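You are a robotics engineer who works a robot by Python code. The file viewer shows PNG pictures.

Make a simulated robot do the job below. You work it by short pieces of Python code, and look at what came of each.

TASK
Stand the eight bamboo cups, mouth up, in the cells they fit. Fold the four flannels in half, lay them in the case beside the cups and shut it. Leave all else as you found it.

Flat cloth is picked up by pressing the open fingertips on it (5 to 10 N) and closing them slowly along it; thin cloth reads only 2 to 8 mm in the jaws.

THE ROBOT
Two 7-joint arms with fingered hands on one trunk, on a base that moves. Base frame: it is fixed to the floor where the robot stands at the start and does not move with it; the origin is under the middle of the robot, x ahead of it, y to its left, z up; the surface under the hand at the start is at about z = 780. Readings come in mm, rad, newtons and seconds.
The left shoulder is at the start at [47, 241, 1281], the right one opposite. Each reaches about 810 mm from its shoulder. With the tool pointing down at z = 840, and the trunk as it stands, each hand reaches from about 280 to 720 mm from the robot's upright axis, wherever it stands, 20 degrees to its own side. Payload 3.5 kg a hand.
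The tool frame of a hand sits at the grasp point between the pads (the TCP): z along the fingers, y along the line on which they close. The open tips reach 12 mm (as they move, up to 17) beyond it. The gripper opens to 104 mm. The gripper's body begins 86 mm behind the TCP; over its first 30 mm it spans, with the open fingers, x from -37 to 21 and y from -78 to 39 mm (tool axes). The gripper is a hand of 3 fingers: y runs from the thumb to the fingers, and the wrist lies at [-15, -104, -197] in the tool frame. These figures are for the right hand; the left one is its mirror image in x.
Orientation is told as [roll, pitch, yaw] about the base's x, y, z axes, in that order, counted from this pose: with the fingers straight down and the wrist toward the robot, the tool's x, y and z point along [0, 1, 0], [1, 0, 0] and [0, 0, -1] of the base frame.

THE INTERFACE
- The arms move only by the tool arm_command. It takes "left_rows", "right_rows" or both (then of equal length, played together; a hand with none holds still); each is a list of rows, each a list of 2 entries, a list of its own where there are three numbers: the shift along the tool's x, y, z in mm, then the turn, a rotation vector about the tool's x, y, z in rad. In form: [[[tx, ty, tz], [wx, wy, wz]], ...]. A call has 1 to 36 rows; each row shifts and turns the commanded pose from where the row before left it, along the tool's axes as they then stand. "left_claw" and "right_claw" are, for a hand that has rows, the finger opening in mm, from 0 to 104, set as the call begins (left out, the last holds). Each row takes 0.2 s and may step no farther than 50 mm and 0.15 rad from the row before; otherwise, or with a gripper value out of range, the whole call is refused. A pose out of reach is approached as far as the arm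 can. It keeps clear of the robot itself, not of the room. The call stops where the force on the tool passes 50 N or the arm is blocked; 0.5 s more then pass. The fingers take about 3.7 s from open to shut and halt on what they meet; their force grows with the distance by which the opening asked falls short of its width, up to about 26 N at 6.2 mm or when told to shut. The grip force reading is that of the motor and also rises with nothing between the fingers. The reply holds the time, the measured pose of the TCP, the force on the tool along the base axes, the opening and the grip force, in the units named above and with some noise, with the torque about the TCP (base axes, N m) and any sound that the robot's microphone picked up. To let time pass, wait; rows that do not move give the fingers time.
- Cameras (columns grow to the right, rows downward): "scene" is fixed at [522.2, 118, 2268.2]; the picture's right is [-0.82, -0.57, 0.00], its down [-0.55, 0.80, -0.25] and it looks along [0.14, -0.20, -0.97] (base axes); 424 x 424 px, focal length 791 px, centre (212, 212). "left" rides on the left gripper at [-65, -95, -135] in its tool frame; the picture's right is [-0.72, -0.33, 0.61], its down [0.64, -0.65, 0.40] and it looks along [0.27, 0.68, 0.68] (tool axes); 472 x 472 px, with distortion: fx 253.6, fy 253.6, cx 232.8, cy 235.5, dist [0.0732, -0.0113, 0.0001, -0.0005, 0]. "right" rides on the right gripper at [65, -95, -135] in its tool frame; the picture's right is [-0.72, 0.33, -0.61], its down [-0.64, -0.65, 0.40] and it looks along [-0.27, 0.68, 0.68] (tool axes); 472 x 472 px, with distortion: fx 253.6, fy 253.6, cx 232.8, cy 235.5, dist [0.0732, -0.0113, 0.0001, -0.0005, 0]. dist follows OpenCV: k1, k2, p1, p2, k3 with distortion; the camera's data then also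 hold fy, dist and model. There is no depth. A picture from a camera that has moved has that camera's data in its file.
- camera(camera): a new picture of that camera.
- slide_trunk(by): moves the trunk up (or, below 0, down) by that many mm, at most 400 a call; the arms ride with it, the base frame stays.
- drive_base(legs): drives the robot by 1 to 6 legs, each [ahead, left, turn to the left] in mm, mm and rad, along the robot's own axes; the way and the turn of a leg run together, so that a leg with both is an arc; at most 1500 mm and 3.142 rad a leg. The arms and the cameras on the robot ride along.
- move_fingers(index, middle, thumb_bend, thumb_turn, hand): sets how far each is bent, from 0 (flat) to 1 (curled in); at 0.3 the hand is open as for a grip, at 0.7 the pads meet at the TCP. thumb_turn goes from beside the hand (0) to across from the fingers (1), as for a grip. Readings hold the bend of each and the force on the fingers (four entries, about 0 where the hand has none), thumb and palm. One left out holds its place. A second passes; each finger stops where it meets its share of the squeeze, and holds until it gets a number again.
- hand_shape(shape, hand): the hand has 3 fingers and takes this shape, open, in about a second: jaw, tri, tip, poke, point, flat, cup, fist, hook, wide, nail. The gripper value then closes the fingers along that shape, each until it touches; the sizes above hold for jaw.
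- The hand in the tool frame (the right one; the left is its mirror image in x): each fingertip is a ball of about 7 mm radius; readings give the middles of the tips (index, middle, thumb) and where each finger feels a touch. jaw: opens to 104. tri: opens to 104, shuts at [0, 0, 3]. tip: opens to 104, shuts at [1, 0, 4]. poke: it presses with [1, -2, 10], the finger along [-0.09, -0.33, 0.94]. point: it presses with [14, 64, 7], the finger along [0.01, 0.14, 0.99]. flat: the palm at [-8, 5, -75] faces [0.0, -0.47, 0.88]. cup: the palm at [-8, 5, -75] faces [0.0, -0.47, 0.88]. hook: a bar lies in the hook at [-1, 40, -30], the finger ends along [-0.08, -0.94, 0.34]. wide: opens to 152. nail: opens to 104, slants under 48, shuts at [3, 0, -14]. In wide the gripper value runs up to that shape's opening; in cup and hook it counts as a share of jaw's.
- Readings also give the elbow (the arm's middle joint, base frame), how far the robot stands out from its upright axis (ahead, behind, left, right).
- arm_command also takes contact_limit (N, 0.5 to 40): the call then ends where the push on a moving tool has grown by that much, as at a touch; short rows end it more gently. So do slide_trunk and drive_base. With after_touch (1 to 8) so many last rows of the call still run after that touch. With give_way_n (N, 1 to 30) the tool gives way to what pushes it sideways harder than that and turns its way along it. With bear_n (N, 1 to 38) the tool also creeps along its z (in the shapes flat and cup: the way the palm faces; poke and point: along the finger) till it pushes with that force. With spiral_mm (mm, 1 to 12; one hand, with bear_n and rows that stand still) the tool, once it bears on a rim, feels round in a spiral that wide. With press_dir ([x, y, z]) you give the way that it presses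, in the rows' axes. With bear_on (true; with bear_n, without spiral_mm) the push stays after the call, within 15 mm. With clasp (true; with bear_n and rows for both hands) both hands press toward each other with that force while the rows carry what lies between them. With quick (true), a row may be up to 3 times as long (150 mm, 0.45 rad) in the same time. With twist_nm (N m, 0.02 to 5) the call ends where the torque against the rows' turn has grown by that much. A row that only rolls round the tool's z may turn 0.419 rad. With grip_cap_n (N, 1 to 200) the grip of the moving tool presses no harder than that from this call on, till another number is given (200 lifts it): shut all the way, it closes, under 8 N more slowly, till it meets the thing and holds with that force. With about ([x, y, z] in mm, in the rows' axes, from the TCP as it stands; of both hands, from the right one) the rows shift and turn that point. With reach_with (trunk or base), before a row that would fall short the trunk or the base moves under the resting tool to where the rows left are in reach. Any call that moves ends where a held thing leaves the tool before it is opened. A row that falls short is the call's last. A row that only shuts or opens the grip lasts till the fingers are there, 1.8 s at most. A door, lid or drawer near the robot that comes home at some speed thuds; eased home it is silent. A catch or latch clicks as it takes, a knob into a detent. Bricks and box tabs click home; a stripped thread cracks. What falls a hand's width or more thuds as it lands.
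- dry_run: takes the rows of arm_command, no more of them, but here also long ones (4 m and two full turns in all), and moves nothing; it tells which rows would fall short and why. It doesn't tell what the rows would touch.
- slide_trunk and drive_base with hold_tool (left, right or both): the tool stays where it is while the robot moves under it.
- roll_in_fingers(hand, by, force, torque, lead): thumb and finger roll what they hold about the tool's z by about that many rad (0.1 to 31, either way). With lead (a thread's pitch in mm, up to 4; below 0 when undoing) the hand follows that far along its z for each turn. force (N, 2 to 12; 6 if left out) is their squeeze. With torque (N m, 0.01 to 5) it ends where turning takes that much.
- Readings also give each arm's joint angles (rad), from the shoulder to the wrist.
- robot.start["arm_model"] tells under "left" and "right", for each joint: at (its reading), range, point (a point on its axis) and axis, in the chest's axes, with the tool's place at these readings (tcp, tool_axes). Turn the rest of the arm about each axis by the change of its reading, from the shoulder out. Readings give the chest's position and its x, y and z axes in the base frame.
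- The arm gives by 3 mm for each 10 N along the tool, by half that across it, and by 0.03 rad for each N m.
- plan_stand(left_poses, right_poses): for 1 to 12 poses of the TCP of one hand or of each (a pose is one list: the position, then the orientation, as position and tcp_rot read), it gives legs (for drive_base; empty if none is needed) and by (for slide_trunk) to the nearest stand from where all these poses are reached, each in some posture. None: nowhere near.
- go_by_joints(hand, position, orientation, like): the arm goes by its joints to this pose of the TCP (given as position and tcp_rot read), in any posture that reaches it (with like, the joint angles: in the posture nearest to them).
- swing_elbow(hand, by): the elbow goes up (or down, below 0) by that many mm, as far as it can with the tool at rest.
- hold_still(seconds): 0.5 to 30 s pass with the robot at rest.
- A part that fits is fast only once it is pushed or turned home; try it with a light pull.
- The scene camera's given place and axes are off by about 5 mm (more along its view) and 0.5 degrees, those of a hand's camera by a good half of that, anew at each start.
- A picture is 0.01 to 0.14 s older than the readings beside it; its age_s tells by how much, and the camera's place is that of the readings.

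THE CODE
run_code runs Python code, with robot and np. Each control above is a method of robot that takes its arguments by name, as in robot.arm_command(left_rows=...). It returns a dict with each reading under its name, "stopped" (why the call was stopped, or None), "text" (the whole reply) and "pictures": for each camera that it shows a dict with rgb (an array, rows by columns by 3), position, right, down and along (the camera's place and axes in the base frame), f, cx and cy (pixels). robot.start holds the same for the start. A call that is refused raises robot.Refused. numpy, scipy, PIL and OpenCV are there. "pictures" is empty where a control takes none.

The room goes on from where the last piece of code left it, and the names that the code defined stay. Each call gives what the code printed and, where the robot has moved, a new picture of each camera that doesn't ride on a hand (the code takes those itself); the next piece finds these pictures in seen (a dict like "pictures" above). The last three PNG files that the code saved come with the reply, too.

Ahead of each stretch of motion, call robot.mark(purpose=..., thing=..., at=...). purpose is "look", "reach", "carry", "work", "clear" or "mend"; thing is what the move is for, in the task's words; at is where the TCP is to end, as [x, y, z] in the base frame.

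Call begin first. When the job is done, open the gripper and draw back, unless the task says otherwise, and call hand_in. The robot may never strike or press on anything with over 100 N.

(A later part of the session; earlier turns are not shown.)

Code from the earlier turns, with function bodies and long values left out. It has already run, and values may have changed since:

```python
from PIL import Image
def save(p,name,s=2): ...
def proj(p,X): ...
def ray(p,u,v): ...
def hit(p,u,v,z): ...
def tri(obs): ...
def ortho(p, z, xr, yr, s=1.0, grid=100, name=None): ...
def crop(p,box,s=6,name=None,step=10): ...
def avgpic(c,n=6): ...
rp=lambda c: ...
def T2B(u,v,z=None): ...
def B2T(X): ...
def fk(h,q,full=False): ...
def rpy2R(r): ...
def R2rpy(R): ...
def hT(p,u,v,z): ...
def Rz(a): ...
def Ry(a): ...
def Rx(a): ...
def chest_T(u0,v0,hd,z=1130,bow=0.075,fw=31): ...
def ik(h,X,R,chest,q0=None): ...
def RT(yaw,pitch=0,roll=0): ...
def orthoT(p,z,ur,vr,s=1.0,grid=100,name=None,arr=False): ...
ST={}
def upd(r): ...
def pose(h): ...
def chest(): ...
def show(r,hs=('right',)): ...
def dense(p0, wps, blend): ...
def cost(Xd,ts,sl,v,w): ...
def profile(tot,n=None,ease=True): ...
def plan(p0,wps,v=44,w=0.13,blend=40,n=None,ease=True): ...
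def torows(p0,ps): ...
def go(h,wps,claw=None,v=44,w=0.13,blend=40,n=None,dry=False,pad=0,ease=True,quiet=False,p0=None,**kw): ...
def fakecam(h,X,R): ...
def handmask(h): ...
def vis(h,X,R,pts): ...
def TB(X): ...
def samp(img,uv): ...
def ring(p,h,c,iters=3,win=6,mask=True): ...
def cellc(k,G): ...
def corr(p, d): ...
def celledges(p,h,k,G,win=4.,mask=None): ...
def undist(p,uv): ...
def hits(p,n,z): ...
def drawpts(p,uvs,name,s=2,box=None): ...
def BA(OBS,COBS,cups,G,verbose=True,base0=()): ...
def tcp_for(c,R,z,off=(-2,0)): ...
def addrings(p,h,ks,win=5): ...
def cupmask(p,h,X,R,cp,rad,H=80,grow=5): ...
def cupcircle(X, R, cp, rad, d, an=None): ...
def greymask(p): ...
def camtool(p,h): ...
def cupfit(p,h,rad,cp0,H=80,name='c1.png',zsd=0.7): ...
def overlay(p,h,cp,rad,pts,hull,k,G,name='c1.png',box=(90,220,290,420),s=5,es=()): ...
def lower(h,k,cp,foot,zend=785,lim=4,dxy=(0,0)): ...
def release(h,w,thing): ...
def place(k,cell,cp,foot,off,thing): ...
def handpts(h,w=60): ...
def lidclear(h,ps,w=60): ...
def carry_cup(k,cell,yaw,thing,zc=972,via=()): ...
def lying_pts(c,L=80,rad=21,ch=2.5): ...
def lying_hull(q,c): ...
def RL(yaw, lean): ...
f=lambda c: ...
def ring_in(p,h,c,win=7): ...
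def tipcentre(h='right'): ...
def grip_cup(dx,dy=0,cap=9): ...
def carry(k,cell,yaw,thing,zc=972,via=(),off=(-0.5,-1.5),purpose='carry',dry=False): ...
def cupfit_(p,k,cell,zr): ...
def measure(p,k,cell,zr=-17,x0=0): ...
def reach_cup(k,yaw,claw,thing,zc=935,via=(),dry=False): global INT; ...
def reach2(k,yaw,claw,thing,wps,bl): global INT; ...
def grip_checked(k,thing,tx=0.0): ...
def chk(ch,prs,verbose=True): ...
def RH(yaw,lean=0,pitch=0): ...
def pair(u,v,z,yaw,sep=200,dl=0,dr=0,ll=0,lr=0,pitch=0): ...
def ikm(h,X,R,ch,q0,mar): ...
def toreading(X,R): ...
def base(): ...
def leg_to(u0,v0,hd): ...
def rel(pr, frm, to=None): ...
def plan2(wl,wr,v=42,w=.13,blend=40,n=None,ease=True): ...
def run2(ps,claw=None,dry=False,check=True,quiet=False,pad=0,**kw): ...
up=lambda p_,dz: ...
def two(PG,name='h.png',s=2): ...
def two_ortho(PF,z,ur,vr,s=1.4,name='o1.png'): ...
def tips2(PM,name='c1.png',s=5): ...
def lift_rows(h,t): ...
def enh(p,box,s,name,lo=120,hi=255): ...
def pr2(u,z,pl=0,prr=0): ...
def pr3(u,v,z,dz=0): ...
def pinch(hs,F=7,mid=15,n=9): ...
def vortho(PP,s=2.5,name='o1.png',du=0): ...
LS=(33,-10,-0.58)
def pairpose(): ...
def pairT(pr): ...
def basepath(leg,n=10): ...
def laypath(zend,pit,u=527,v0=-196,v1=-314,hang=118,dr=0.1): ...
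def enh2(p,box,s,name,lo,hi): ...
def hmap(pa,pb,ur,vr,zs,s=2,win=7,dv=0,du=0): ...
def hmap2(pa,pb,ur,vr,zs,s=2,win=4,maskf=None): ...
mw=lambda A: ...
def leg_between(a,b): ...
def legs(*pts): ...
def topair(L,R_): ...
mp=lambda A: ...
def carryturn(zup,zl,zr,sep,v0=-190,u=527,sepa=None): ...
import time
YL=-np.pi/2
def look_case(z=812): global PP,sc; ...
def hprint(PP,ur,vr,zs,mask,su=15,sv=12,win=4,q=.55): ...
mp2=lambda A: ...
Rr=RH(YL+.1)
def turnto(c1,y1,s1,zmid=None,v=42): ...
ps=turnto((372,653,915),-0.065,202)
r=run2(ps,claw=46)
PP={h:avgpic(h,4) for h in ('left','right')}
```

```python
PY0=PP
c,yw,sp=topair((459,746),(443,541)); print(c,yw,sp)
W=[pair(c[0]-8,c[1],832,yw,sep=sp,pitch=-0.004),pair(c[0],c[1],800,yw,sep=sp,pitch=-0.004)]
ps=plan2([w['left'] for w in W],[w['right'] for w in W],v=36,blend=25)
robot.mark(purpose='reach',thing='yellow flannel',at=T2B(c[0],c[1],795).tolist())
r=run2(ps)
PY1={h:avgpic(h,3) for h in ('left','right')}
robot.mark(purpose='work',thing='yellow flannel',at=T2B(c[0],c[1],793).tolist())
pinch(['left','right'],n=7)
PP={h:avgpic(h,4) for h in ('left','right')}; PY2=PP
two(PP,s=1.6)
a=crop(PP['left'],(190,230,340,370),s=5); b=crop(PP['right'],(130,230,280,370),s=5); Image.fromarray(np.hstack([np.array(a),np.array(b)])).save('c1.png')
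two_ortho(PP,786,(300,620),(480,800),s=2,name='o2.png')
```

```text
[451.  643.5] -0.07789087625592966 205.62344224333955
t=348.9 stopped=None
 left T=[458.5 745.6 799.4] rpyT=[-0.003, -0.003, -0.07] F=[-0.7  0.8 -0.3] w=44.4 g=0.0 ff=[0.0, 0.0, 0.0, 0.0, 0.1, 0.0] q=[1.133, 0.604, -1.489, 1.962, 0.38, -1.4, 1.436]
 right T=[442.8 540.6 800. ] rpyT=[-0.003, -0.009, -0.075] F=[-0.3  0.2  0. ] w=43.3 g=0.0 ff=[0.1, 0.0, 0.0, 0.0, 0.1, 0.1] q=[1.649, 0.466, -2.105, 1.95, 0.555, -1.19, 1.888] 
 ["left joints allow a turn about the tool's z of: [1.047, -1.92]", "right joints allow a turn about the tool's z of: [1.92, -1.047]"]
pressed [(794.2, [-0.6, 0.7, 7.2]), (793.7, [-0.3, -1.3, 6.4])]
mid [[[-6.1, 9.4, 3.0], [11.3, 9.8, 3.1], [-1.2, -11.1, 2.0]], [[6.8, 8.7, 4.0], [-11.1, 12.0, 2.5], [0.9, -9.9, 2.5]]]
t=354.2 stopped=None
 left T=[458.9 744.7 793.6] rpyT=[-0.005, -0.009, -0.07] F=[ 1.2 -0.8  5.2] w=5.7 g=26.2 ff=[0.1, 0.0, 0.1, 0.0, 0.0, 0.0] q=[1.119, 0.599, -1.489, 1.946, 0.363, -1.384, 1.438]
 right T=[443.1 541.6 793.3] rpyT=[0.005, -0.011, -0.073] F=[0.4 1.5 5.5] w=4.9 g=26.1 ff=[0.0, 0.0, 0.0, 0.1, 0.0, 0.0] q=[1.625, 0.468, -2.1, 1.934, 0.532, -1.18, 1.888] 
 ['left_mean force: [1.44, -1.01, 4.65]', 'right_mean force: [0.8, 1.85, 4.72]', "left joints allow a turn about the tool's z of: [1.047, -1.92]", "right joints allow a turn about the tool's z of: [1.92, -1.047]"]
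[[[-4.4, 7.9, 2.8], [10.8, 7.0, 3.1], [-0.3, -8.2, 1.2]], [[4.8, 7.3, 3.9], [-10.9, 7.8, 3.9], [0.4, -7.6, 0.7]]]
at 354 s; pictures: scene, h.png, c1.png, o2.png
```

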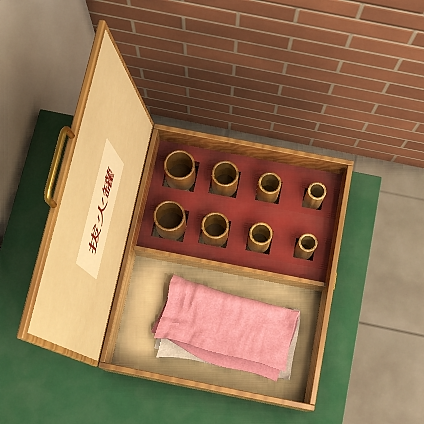

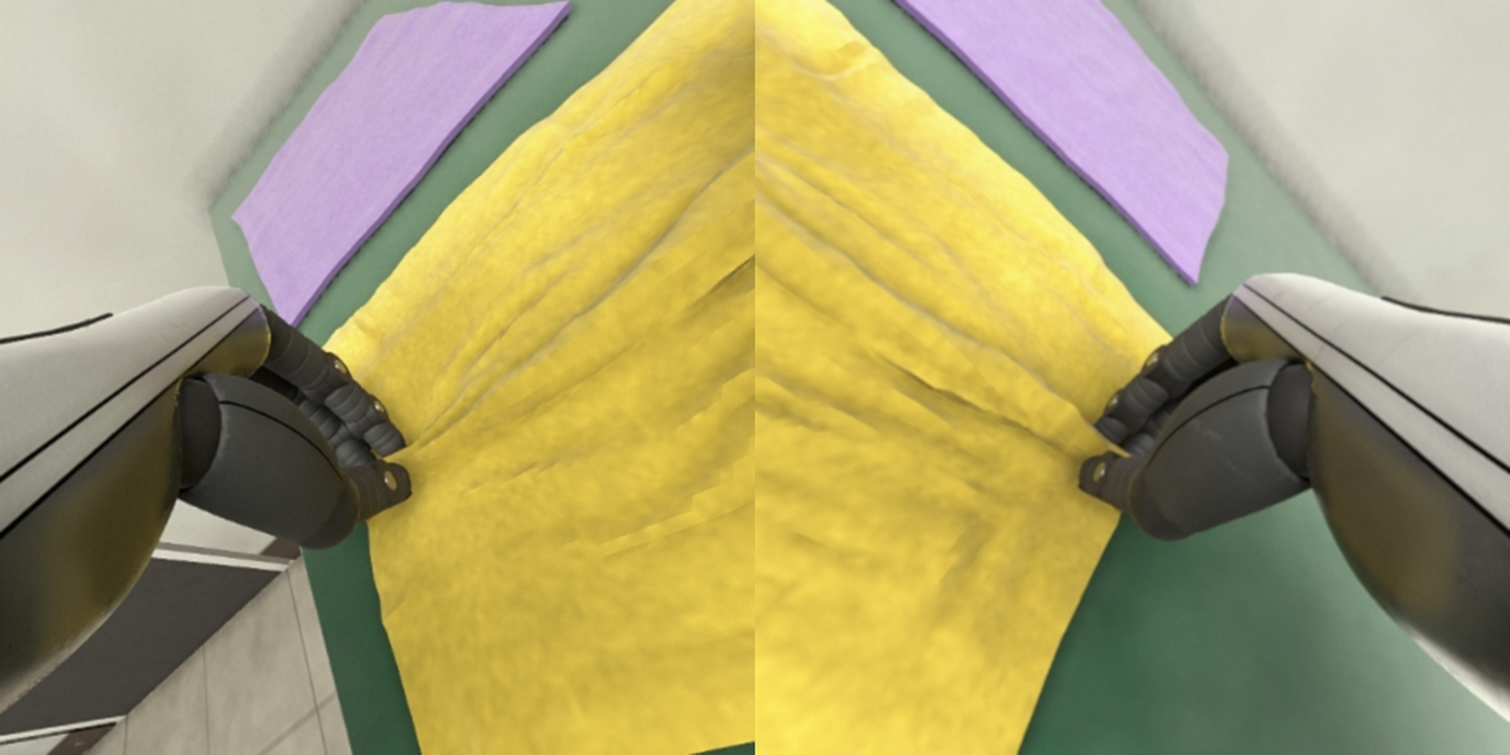

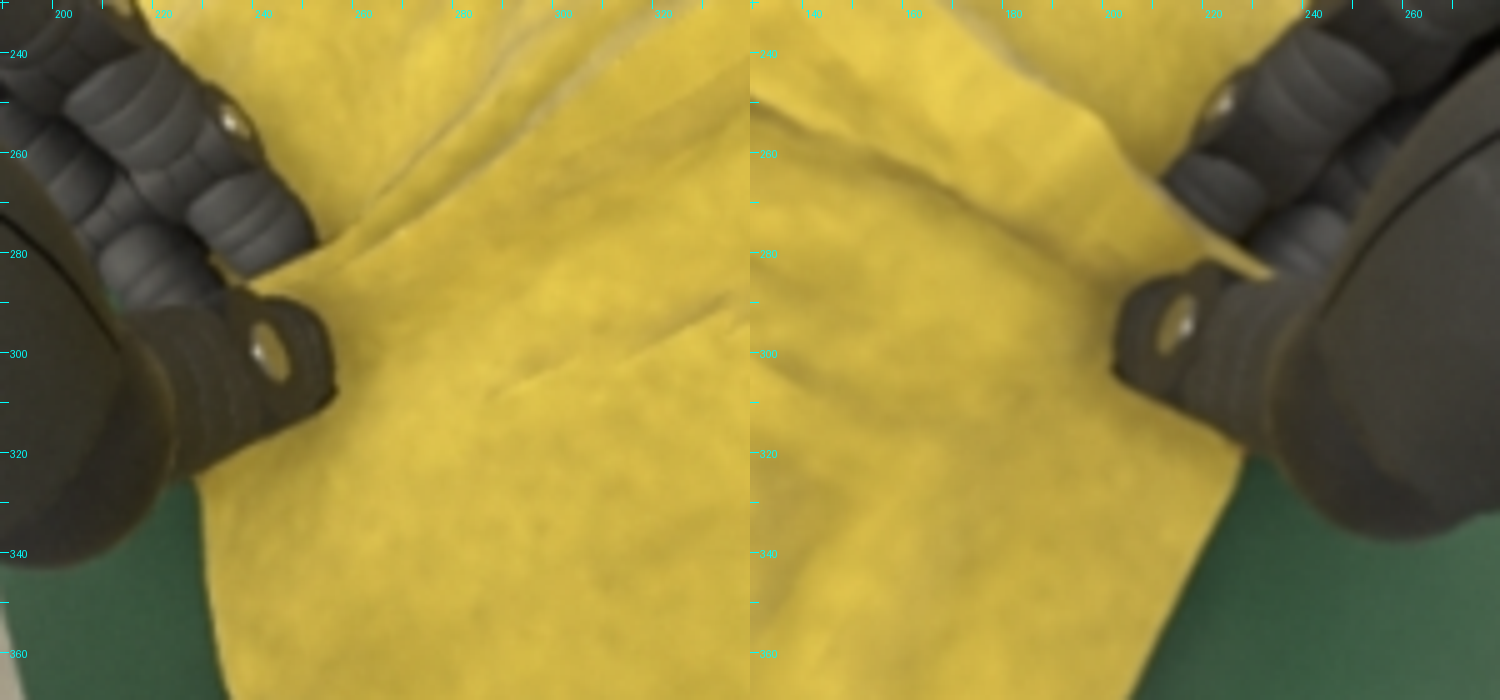

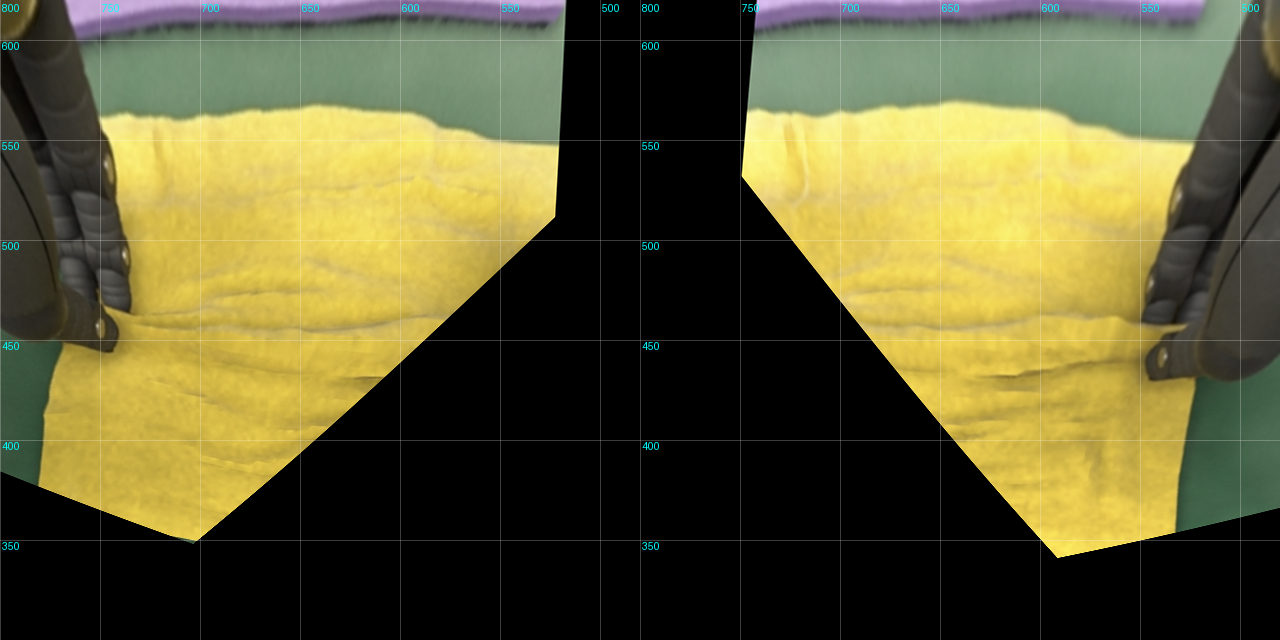

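```python
robot.mark(purpose='work',thing='yellow flannel',at=T2B(c[0],c[1],935).tolist())
W=[pair(c[0],c[1],862,yw,sep=sp-8)]
ps=plan2([w['left'] for w in W],[w['right'] for w in W],v=12)
r=run2(ps)
PP={h:avgpic(h,3) for h in ('left','right')}
two(PP,s=1.6)
two_ortho(PP,786,(300,620),(480,800),s=2,name='o2.png')
print([ST[h+'_fingertips'] for h in ('left','right')])
```

```text
t=356.3 stopped=None
 left T=[458.4 743.  858.9] rpyT=[0.0, 0.005, -0.084] F=[ 0.3 -0.1  0.2] w=2.2 g=26.4 ff=[0.0, 0.0, 0.1, 0.1, 0.1, 0.0] q=[1.216, 0.611, -1.396, 2.059, 0.518, -1.524, 1.377]
 right T=[443.2 544.  859.9] rpyT=[0.003, 0.002, -0.084] F=[-0.1  0.2 -1. ] w=3.2 g=25.8 ff=[0.0, 0.0, 0.0, 0.0, 0.0, 0.0] q=[1.77, 0.504, -2.026, 2.046, 0.716, -1.251, 1.824] 
 ["left joints allow a turn about the tool's z of: [4.014, -1.745]", "right joints allow a turn about the tool's z of: [1.745, -1.047]"]
[[[-6.6, 7.5, 4.4], [10.1, 6.0, 3.5], [-0.5, -8.0, 1.4]], [[4.8, 7.3, 3.9], [-10.4, 6.4, 3.0], [0.5, -8.1, 2.6]]]
at 356 s; pictures: scene, h.png, o2.png
```

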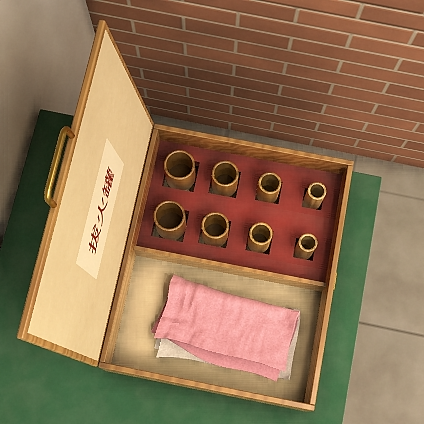

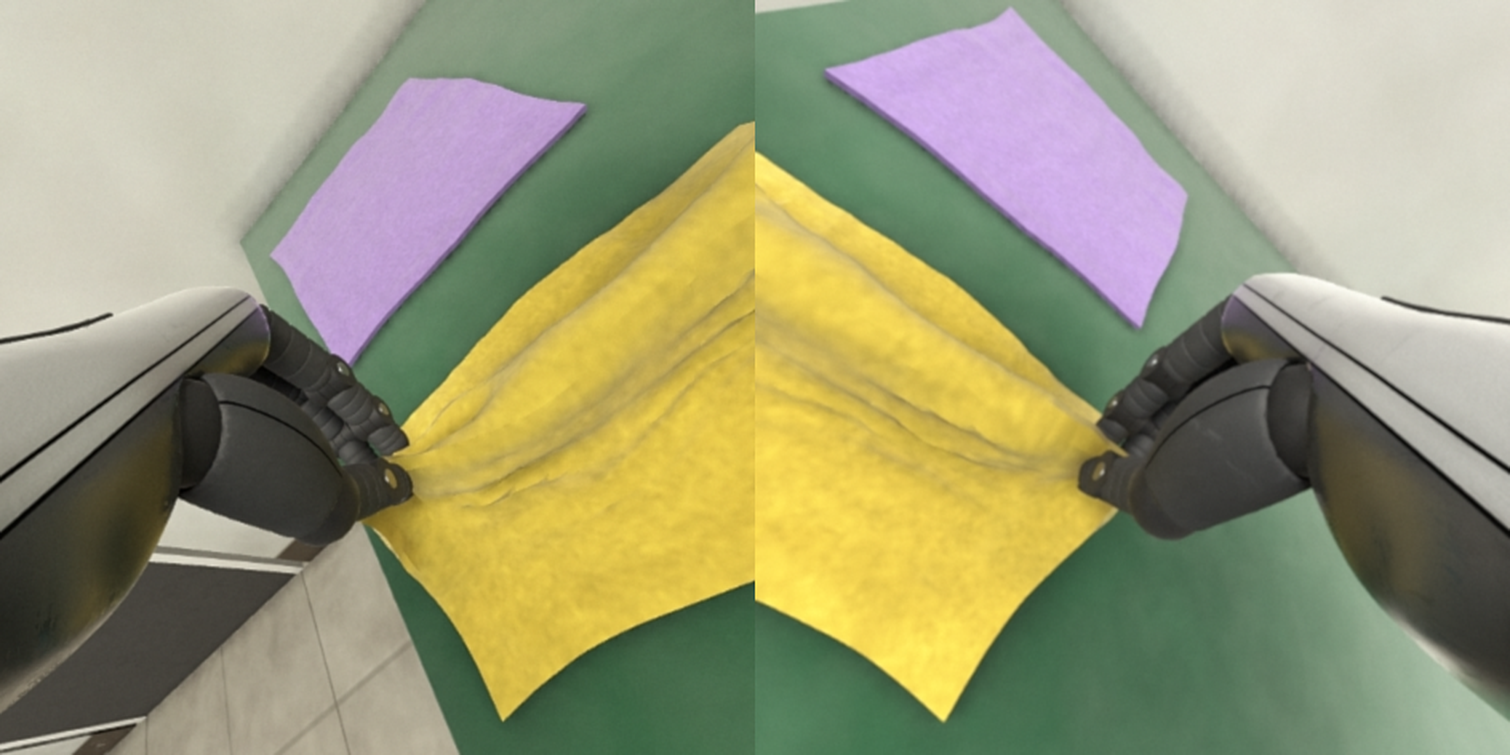

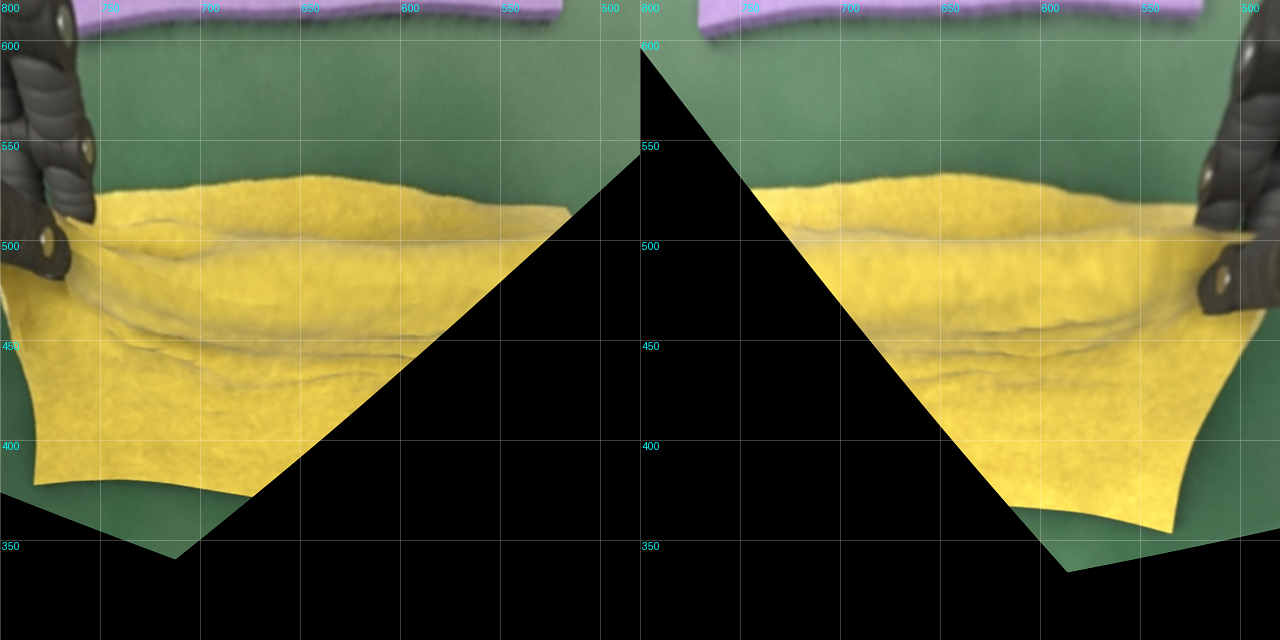

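```python
ps=carryturn(935,962,962,196,v0=-188,u=524)
robot.mark(purpose='carry',thing='yellow flannel',at=T2B(522,-295,840).tolist())
r=run2(ps)
PP={h:avgpic(h,2) for h in ('left','right')}
two(PP,s=1.6)
print([ST[h+'_fingertips'] for h in ('left','right')])
```

```text
t=359.6 stopped=None
 left T=[571.1 799.4 962.7] rpyT=[0.002, -0.002, -1.063] F=[-0.7 -0.5 -0.4] w=1.7 g=26.1 ff=[0.0, 0.1, 0.0, 0.0, 0.0, 0.0] q=[1.45, 0.705, -1.168, 1.447, 1.534, -1.143, -0.337]
 right T=[398.3 706.1 960.6] rpyT=[-0.005, -0.005, -0.967] F=[ 0.6  0.  -0.6] w=0.1 g=25.7 ff=[0.0, 0.0, 0.0, 0.0, 0.0, 0.0] q=[1.81, -0.241, -1.689, 1.48, 1.318, -1.997, 2.545] 
 ["left joints allow a turn about the tool's z of: [1.047, -2.793]", "right joints allow a turn about the tool's z of: [0.698, -4.363]"]
[[[-5.7, 6.6, 3.6], [10.2, 3.4, 1.4], [-2.0, -9.8, 1.3]], [[6.6, 6.4, 3.5], [-10.6, 7.6, 3.3], [-1.2, -7.7, 1.6]]]
at 360 s; pictures: scene, h.png
```

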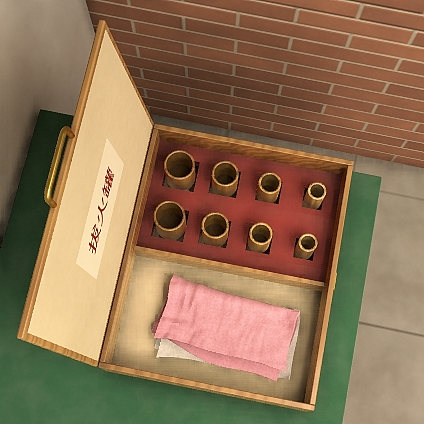

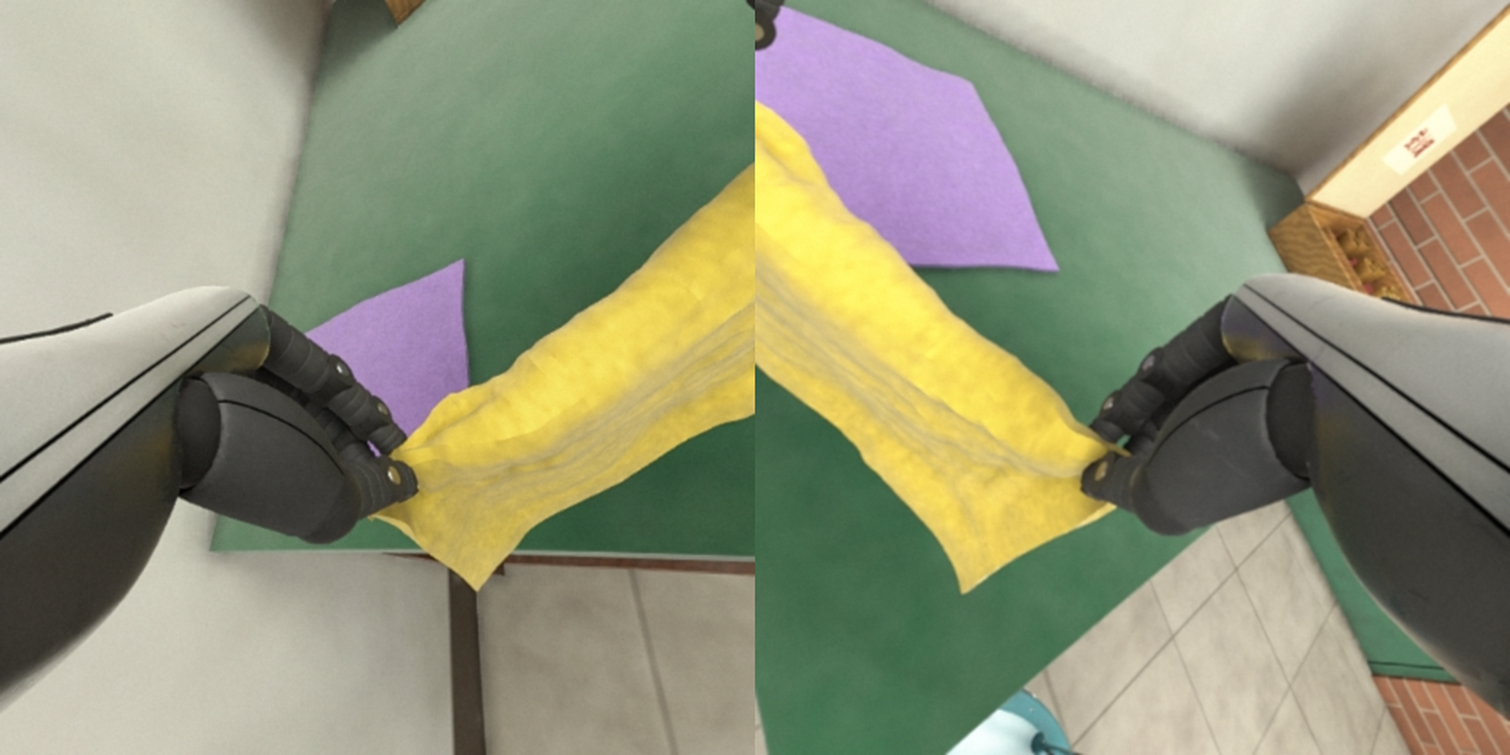

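```python
r=upd(robot.drive_base(legs=legs((5,300,-0.35),LS))); show(r,('left','right')); print(base())
time.sleep(0.8)
look_case(880)
print([ST[h+'_fingertips'] for h in ('left','right')])
two_ortho(PP,880,(340,740),(-360,-90),s=2.4,name='o2.png')
```

```text
t=364.6 stopped=None
 left T=[ 604.5 -215.4  962.2] rpyT=[0.002, -0.0, -1.59] F=[-0.2  0.2 -0.3] w=1.3 g=25.7 ff=[0.0, 0.0, 0.0, 0.0, 0.0, 0.1] q=[1.45, 0.705, -1.169, 1.449, 1.532, -1.141, -0.333]
 right T=[ 408.4 -209.3  960.6] rpyT=[-0.005, -0.005, -1.492] F=[ 0.1  0.4 -0.1] w=0.1 g=26.0 ff=[0.1, 0.1, 0.0, 0.0, 0.0, 0.0] q=[1.81, -0.241, -1.691, 1.482, 1.318, -1.995, 2.543]
(np.float64(21.38987247054063), np.float64(-15.176407865302256), -0.608)
[[[-5.4, 7.7, 4.2], [10.2, 2.9, 1.8], [-3.3, -8.7, 2.2]], [[6.8, 5.4, 4.1], [-10.6, 7.6, 3.3], [-2.1, -7.7, 2.1]]]
at 365 s; pictures: scene, h.png, sc.png, o2.png
```

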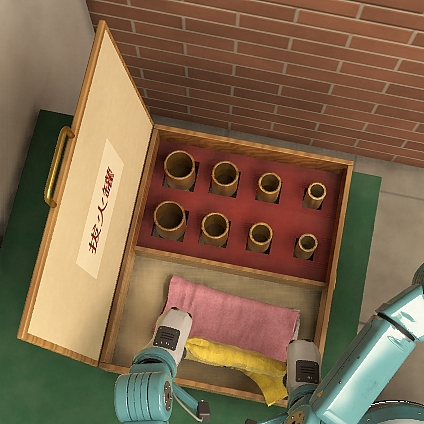

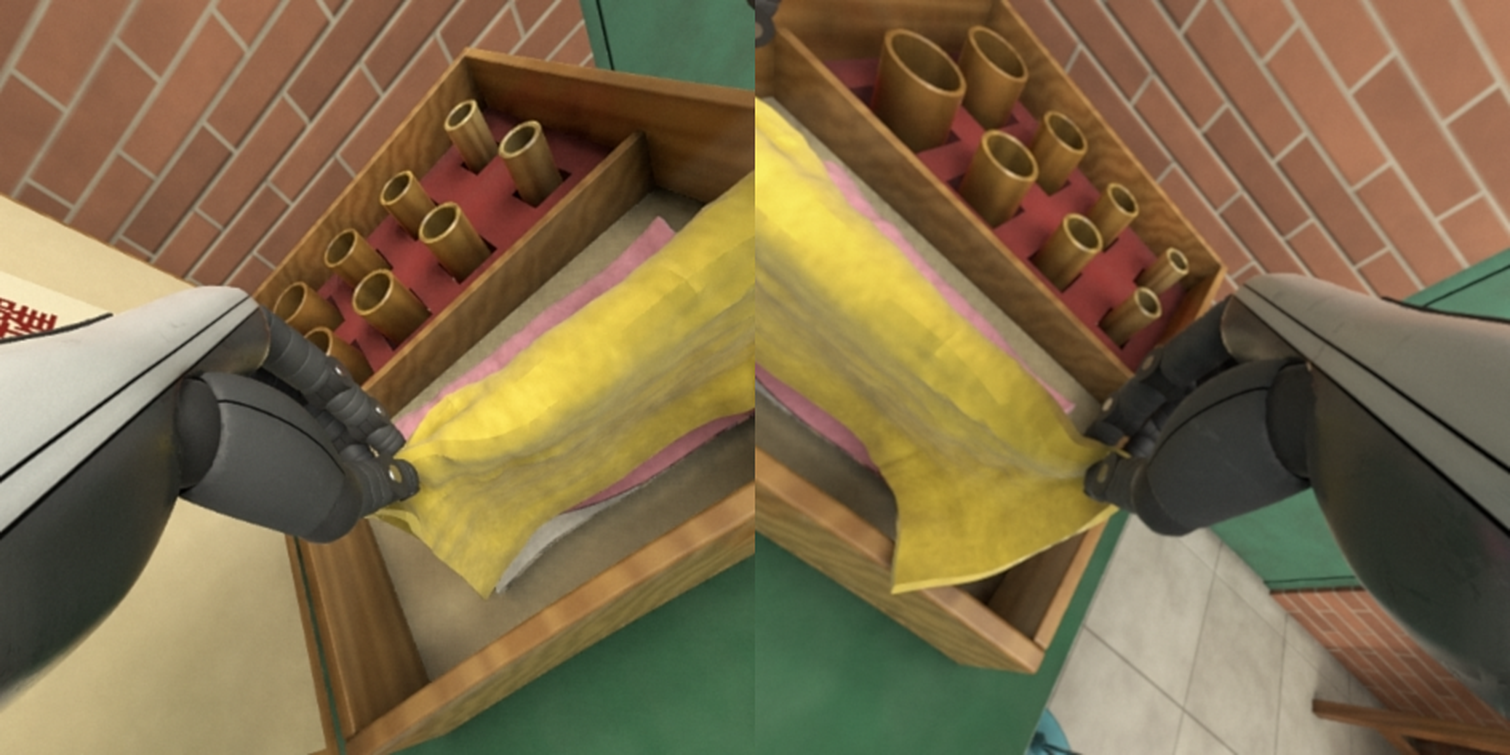

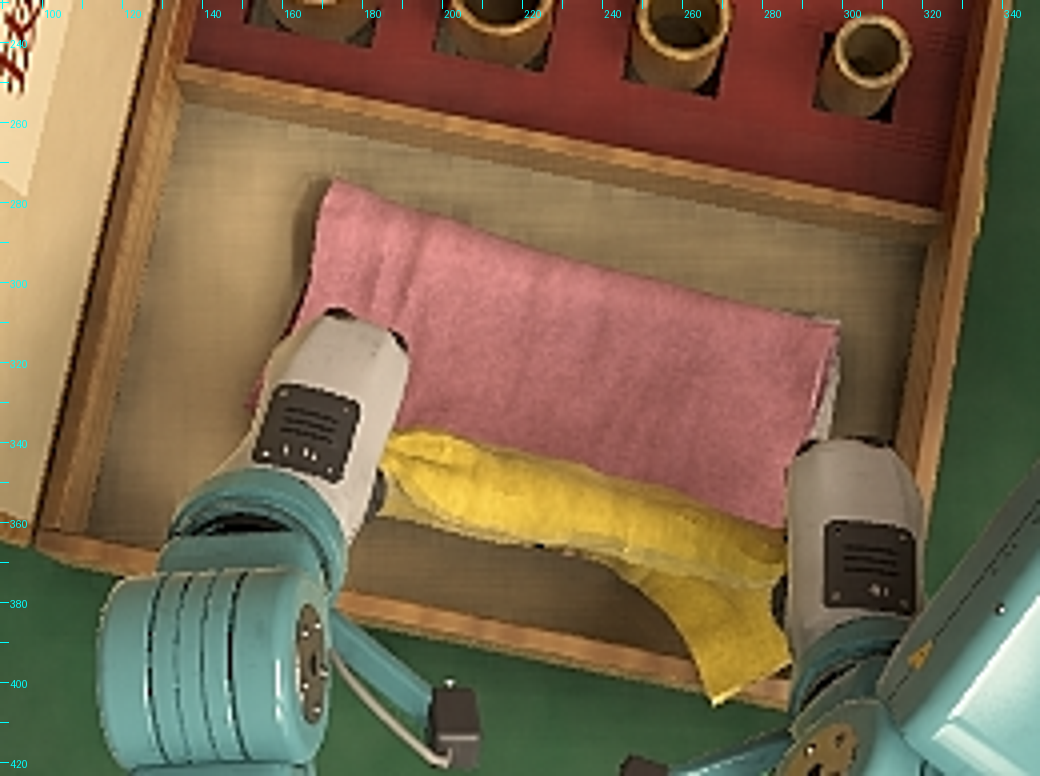

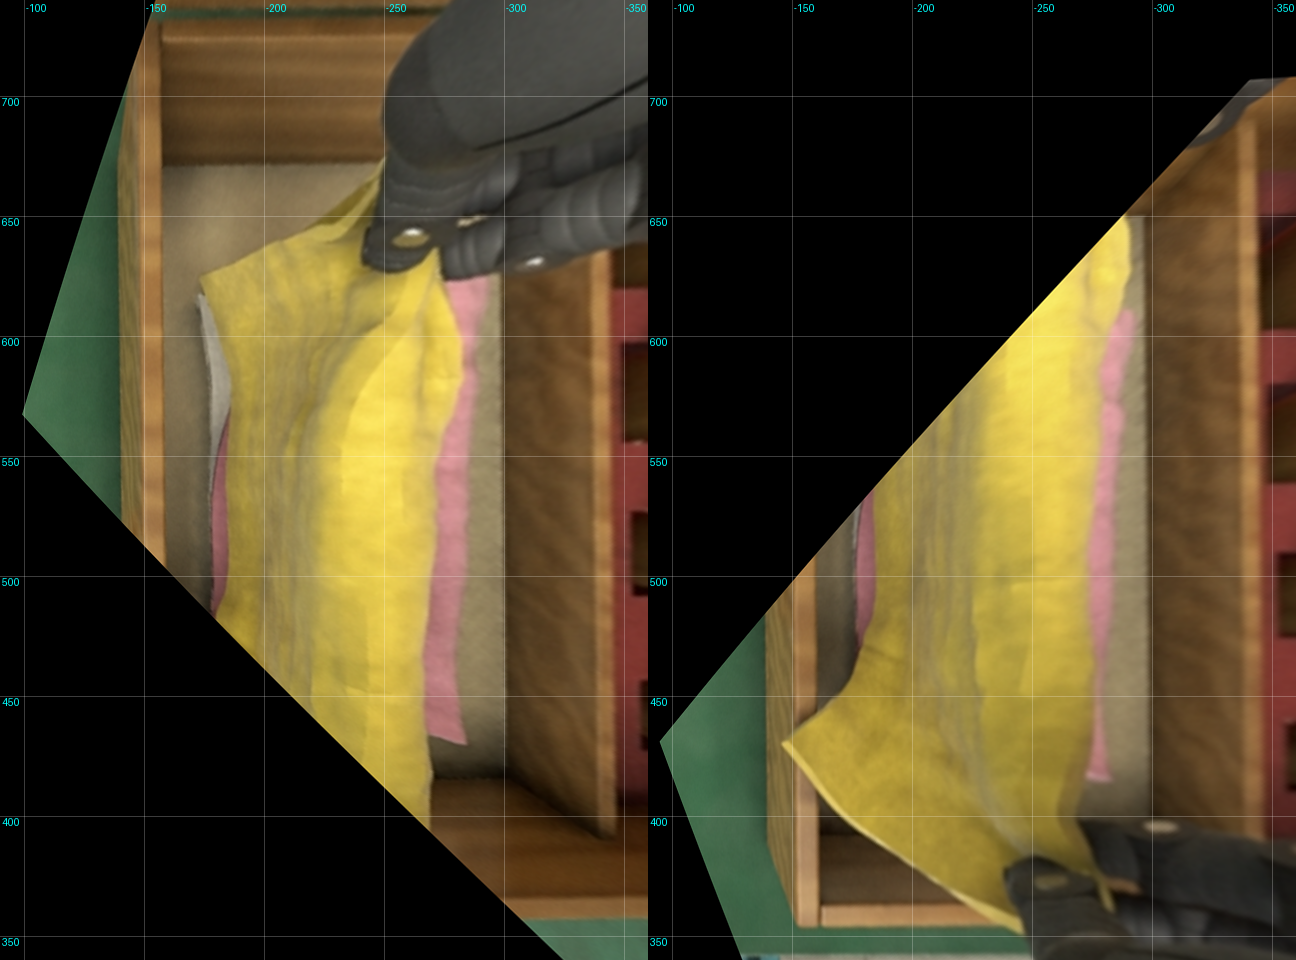

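```python
def pp(u,v,z,sep=196,dr=0.1,pitch=0): return pair(u,v,z,YL,sep=sep,dr=dr,pitch=pitch)
W=[pp(522,-338,958)]
ps=plan2([w['left'] for w in W],[w['right'] for w in W],v=20)
run2(ps,dry=True)
W=[pp(522,-338,958),pp(522,-330,938),pp(522,-272,882,pitch=-.1),pp(522,-226,838,pitch=-.2)]
ps2=plan2([w['left'] for w in W],[w['right'] for w in W],v=20,blend=8)
run2(ps2,dry=True)
print(lidclear('left',ps2['left'],0))
```

```text
8 rows every row is in reach
left fingertips at the last pose, as now bent (base frame): [[701.0, -81.0, 954.0], [713.0, -70.0, 956.0], [696.0, -64.0, 956.0]]
right fingertips at the last pose, as now bent (base frame): [[530.0, -148.0, 954.0], [515.0, -159.0, 954.0], [516.0, -140.0, 956.0]]
16 rows every row is in reach
left fingertips at the last pose, as now bent (base frame): [[658.0, 22.0, 836.0], [670.0, 33.0, 837.0], [653.0, 39.0, 834.0]]
right fingertips at the last pose, as now bent (base frame): [[487.0, -46.0, 835.0], [473.0, -56.0, 836.0], [473.0, -38.0, 835.0]]
73.00473614334953
at 365 s; pictures: scene
```

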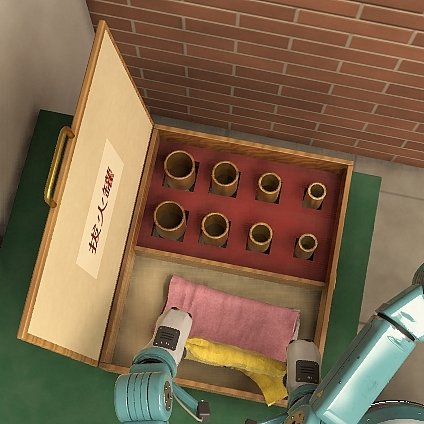

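```python
robot.mark(purpose='carry',thing='yellow flannel',at=T2B(522,-226,838).tolist())
W=[pp(522,-336,958)]
ps=plan2([w['left'] for w in W],[w['right'] for w in W],v=18)
r=run2(ps)
time.sleep(0.6)
look_case(845)
vortho(PP,s=2.5,name='o1.png',du=-10)
```

```text
t=367.9 stopped=None
 left T=[ 619.8 -336.   958.4] rpyT=[0.004, -0.004, -1.573] F=[-0.2  0.7  0.1] w=1.3 g=25.8 ff=[0.1, 0.0, 0.0, 0.1, 0.1, 0.2] q=[1.55, 0.246, -1.176, 0.819, 1.501, -1.119, -0.504]
 right T=[ 424.2 -335.2  957.9] rpyT=[0.005, -0.003, -1.475] F=[-0.6  0.3 -0.6] w=0.1 g=25.7 ff=[0.0, 0.0, 0.0, 0.0, 0.1, 0.0] q=[1.88, 0.054, -1.805, 1.553, 1.264, -1.805, 2.332] 
 ["left joints allow a turn about the tool's z of: [0.175, -1.571]", "right joints allow a turn about the tool's z of: [1.396, -3.84]"]
at 368 s; pictures: scene, sc.png, o2.png, o1.png
```

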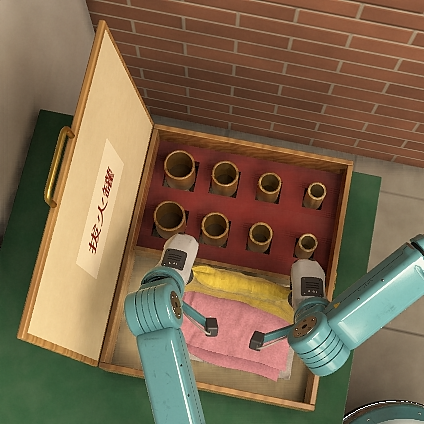

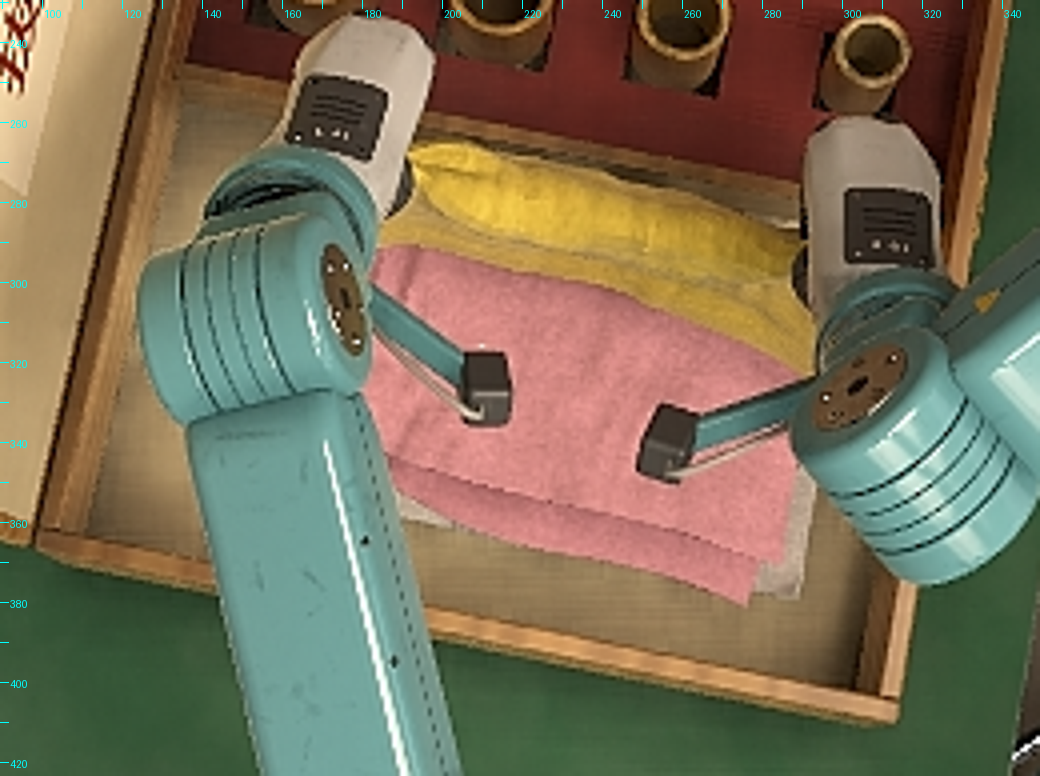

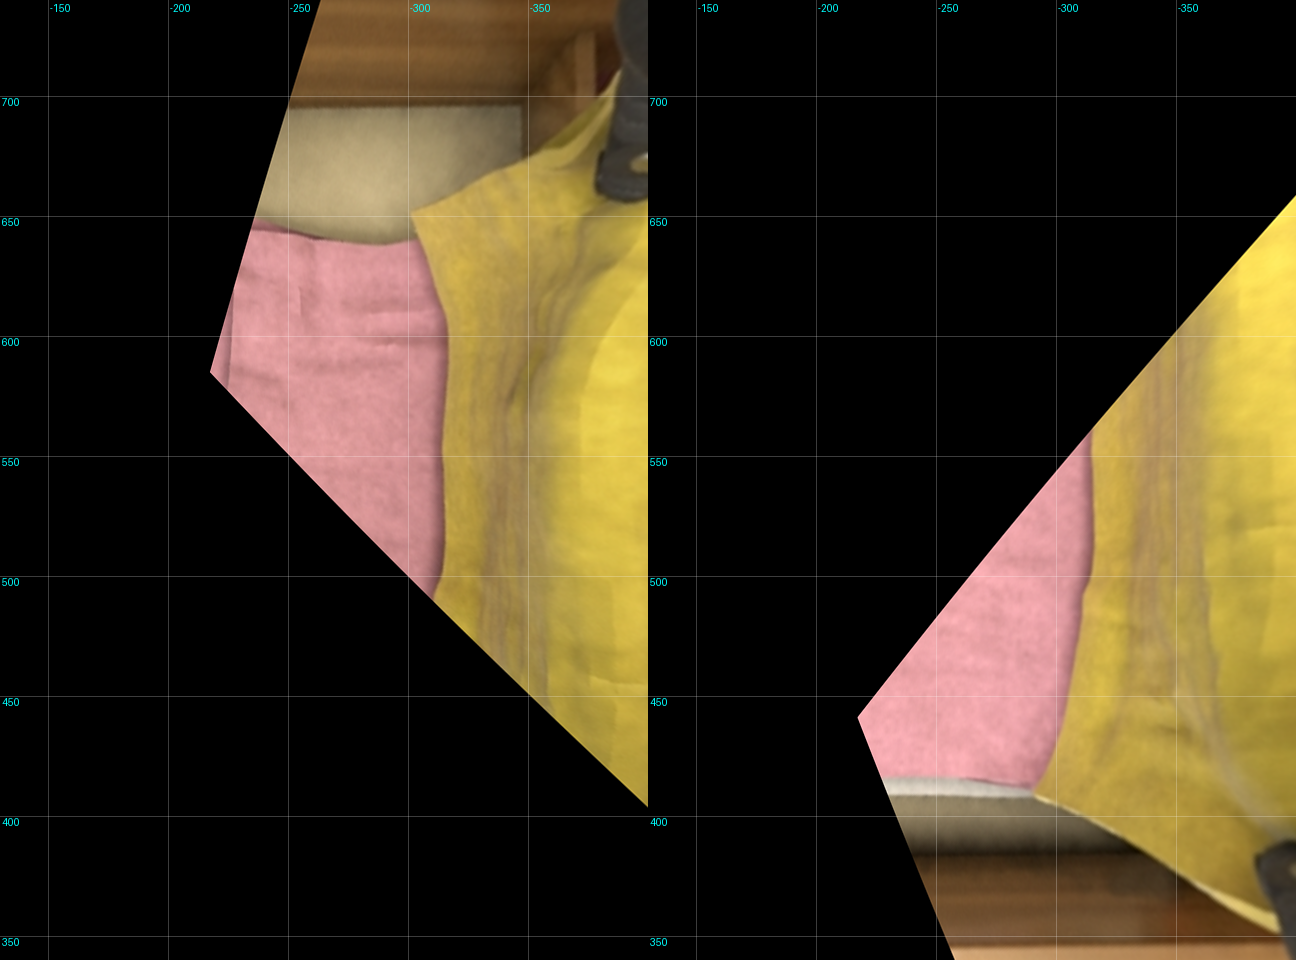

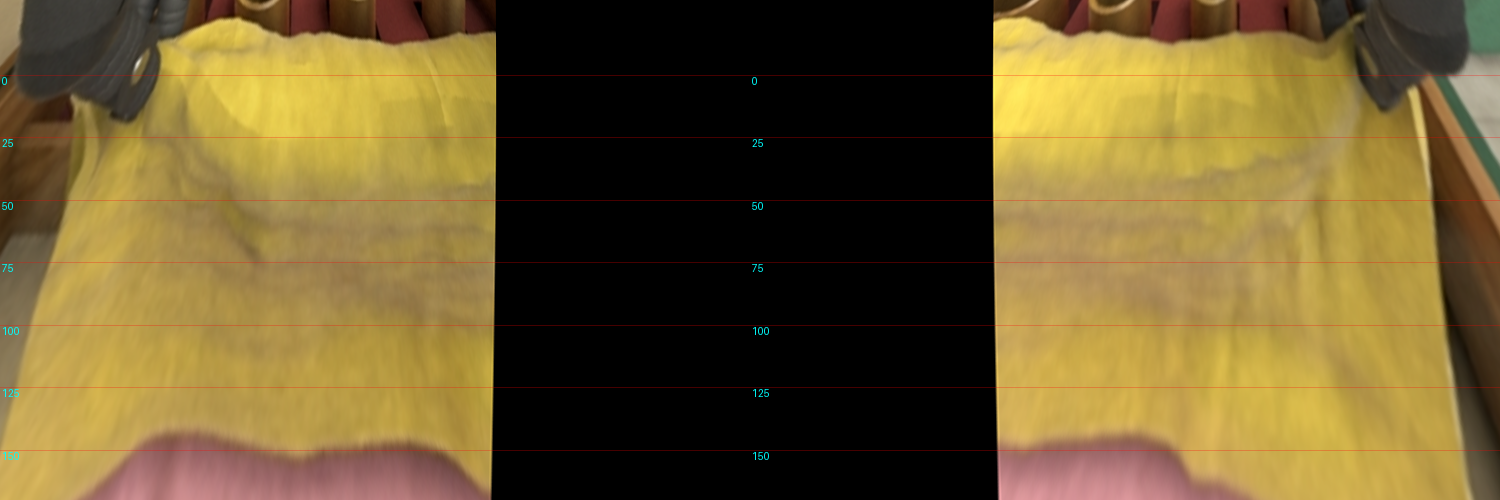

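```python
def P2(W,**k): return plan2([w['left'] for w in W],[w['right'] for w in W],**k)
for u in (522,510):
    print('R',u); run2(P2([pp(u,-382,960),pp(u,-378,938),pp(u,-300,885),pp(u,-226,838)],v=20,blend=8),dry=True)
for dr in (.1,.25):
    print('S',dr); run2(P2([pp(522,-168,958,dr=dr),pp(522,-170,915,dr=dr),pp(522,-315,842)],v=22,blend=8),dry=True)
```

```text
R 522
14 rows left hand would fall short: row 3 (row 3: the arm is stretched; short by 7.0 mm and 0.0 rad; another posture of the arm reaches the last pose; with reach_with the robot looks for a place from which the rows are in reach)
left fingertips at the last pose, as now bent (base frame): [[657.0, 23.0, 834.0], [669.0, 34.0, 836.0], [652.0, 40.0, 836.0]]
right fingertips at the last pose, as now bent (base frame): [[486.0, -46.0, 835.0], [471.0, -57.0, 835.0], [472.0, -38.0, 837.0]]
R 510
14 rows every row is in reach
left fingertips at the last pose, as now bent (base frame): [[646.0, 18.0, 835.0], [658.0, 29.0, 837.0], [641.0, 35.0, 837.0]]
right fingertips at the last pose, as now bent (base frame): [[475.0, -51.0, 834.0], [460.0, -62.0, 834.0], [461.0, -43.0, 836.0]]
S 0.1
19 rows every row is in reach
left fingertips at the last pose, as now bent (base frame): [[692.0, -59.0, 838.0], [704.0, -49.0, 840.0], [687.0, -43.0, 840.0]]
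right fingertips at the last pose, as now bent (base frame): [[521.0, -129.0, 838.0], [506.0, -139.0, 838.0], [506.0, -121.0, 840.0]]
S 0.25
19 rows every row is in reach
left fingertips at the last pose, as now bent (base frame): [[692.0, -59.0, 838.0], [704.0, -49.0, 840.0], [687.0, -43.0, 840.0]]
right fingertips at the last pose, as now bent (base frame): [[521.0, -128.0, 838.0], [506.0, -139.0, 838.0], [507.0, -120.0, 840.0]]
at 368 s; pictures: scene
```

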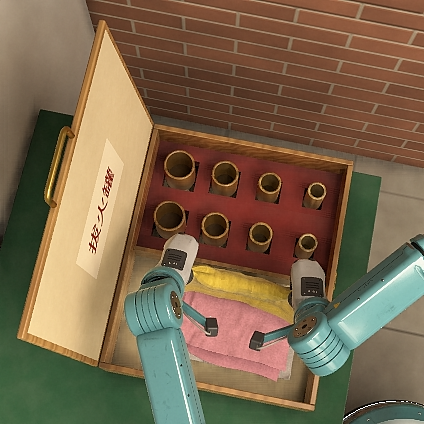

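```python
r=run2(P2([pp(513,-365,964),pp(510,-381,950)],v=16,blend=12))
time.sleep(0.5)
look_case(835)
```

```text
t=369.3 stopped=None
 left T=[ 607.9 -381.   950.2] rpyT=[0.0, 0.004, -1.573] F=[-0.1  0.9  0.1] w=1.3 g=26.1 ff=[0.1, 0.0, 0.0, 0.0, 0.0, 0.0] q=[1.602, -0.007, -1.148, 0.421, 1.511, -1.094, -0.661]
 right T=[ 411.5 -381.   950.6] rpyT=[-0.005, 0.005, -1.466] F=[-0.1  1.1 -0.3] w=0.1 g=26.2 ff=[0.0, 0.1, 0.0, 0.0, 0.0, 0.0] q=[1.873, 0.185, -1.824, 1.614, 1.22, -1.761, 2.264] 
 ["left joints allow a turn about the tool's z of: [0.0, -1.571]", "right joints allow a turn about the tool's z of: [1.571, -3.665]"]
at 370 s; pictures: scene, h.png, sc.png, o2.png
```

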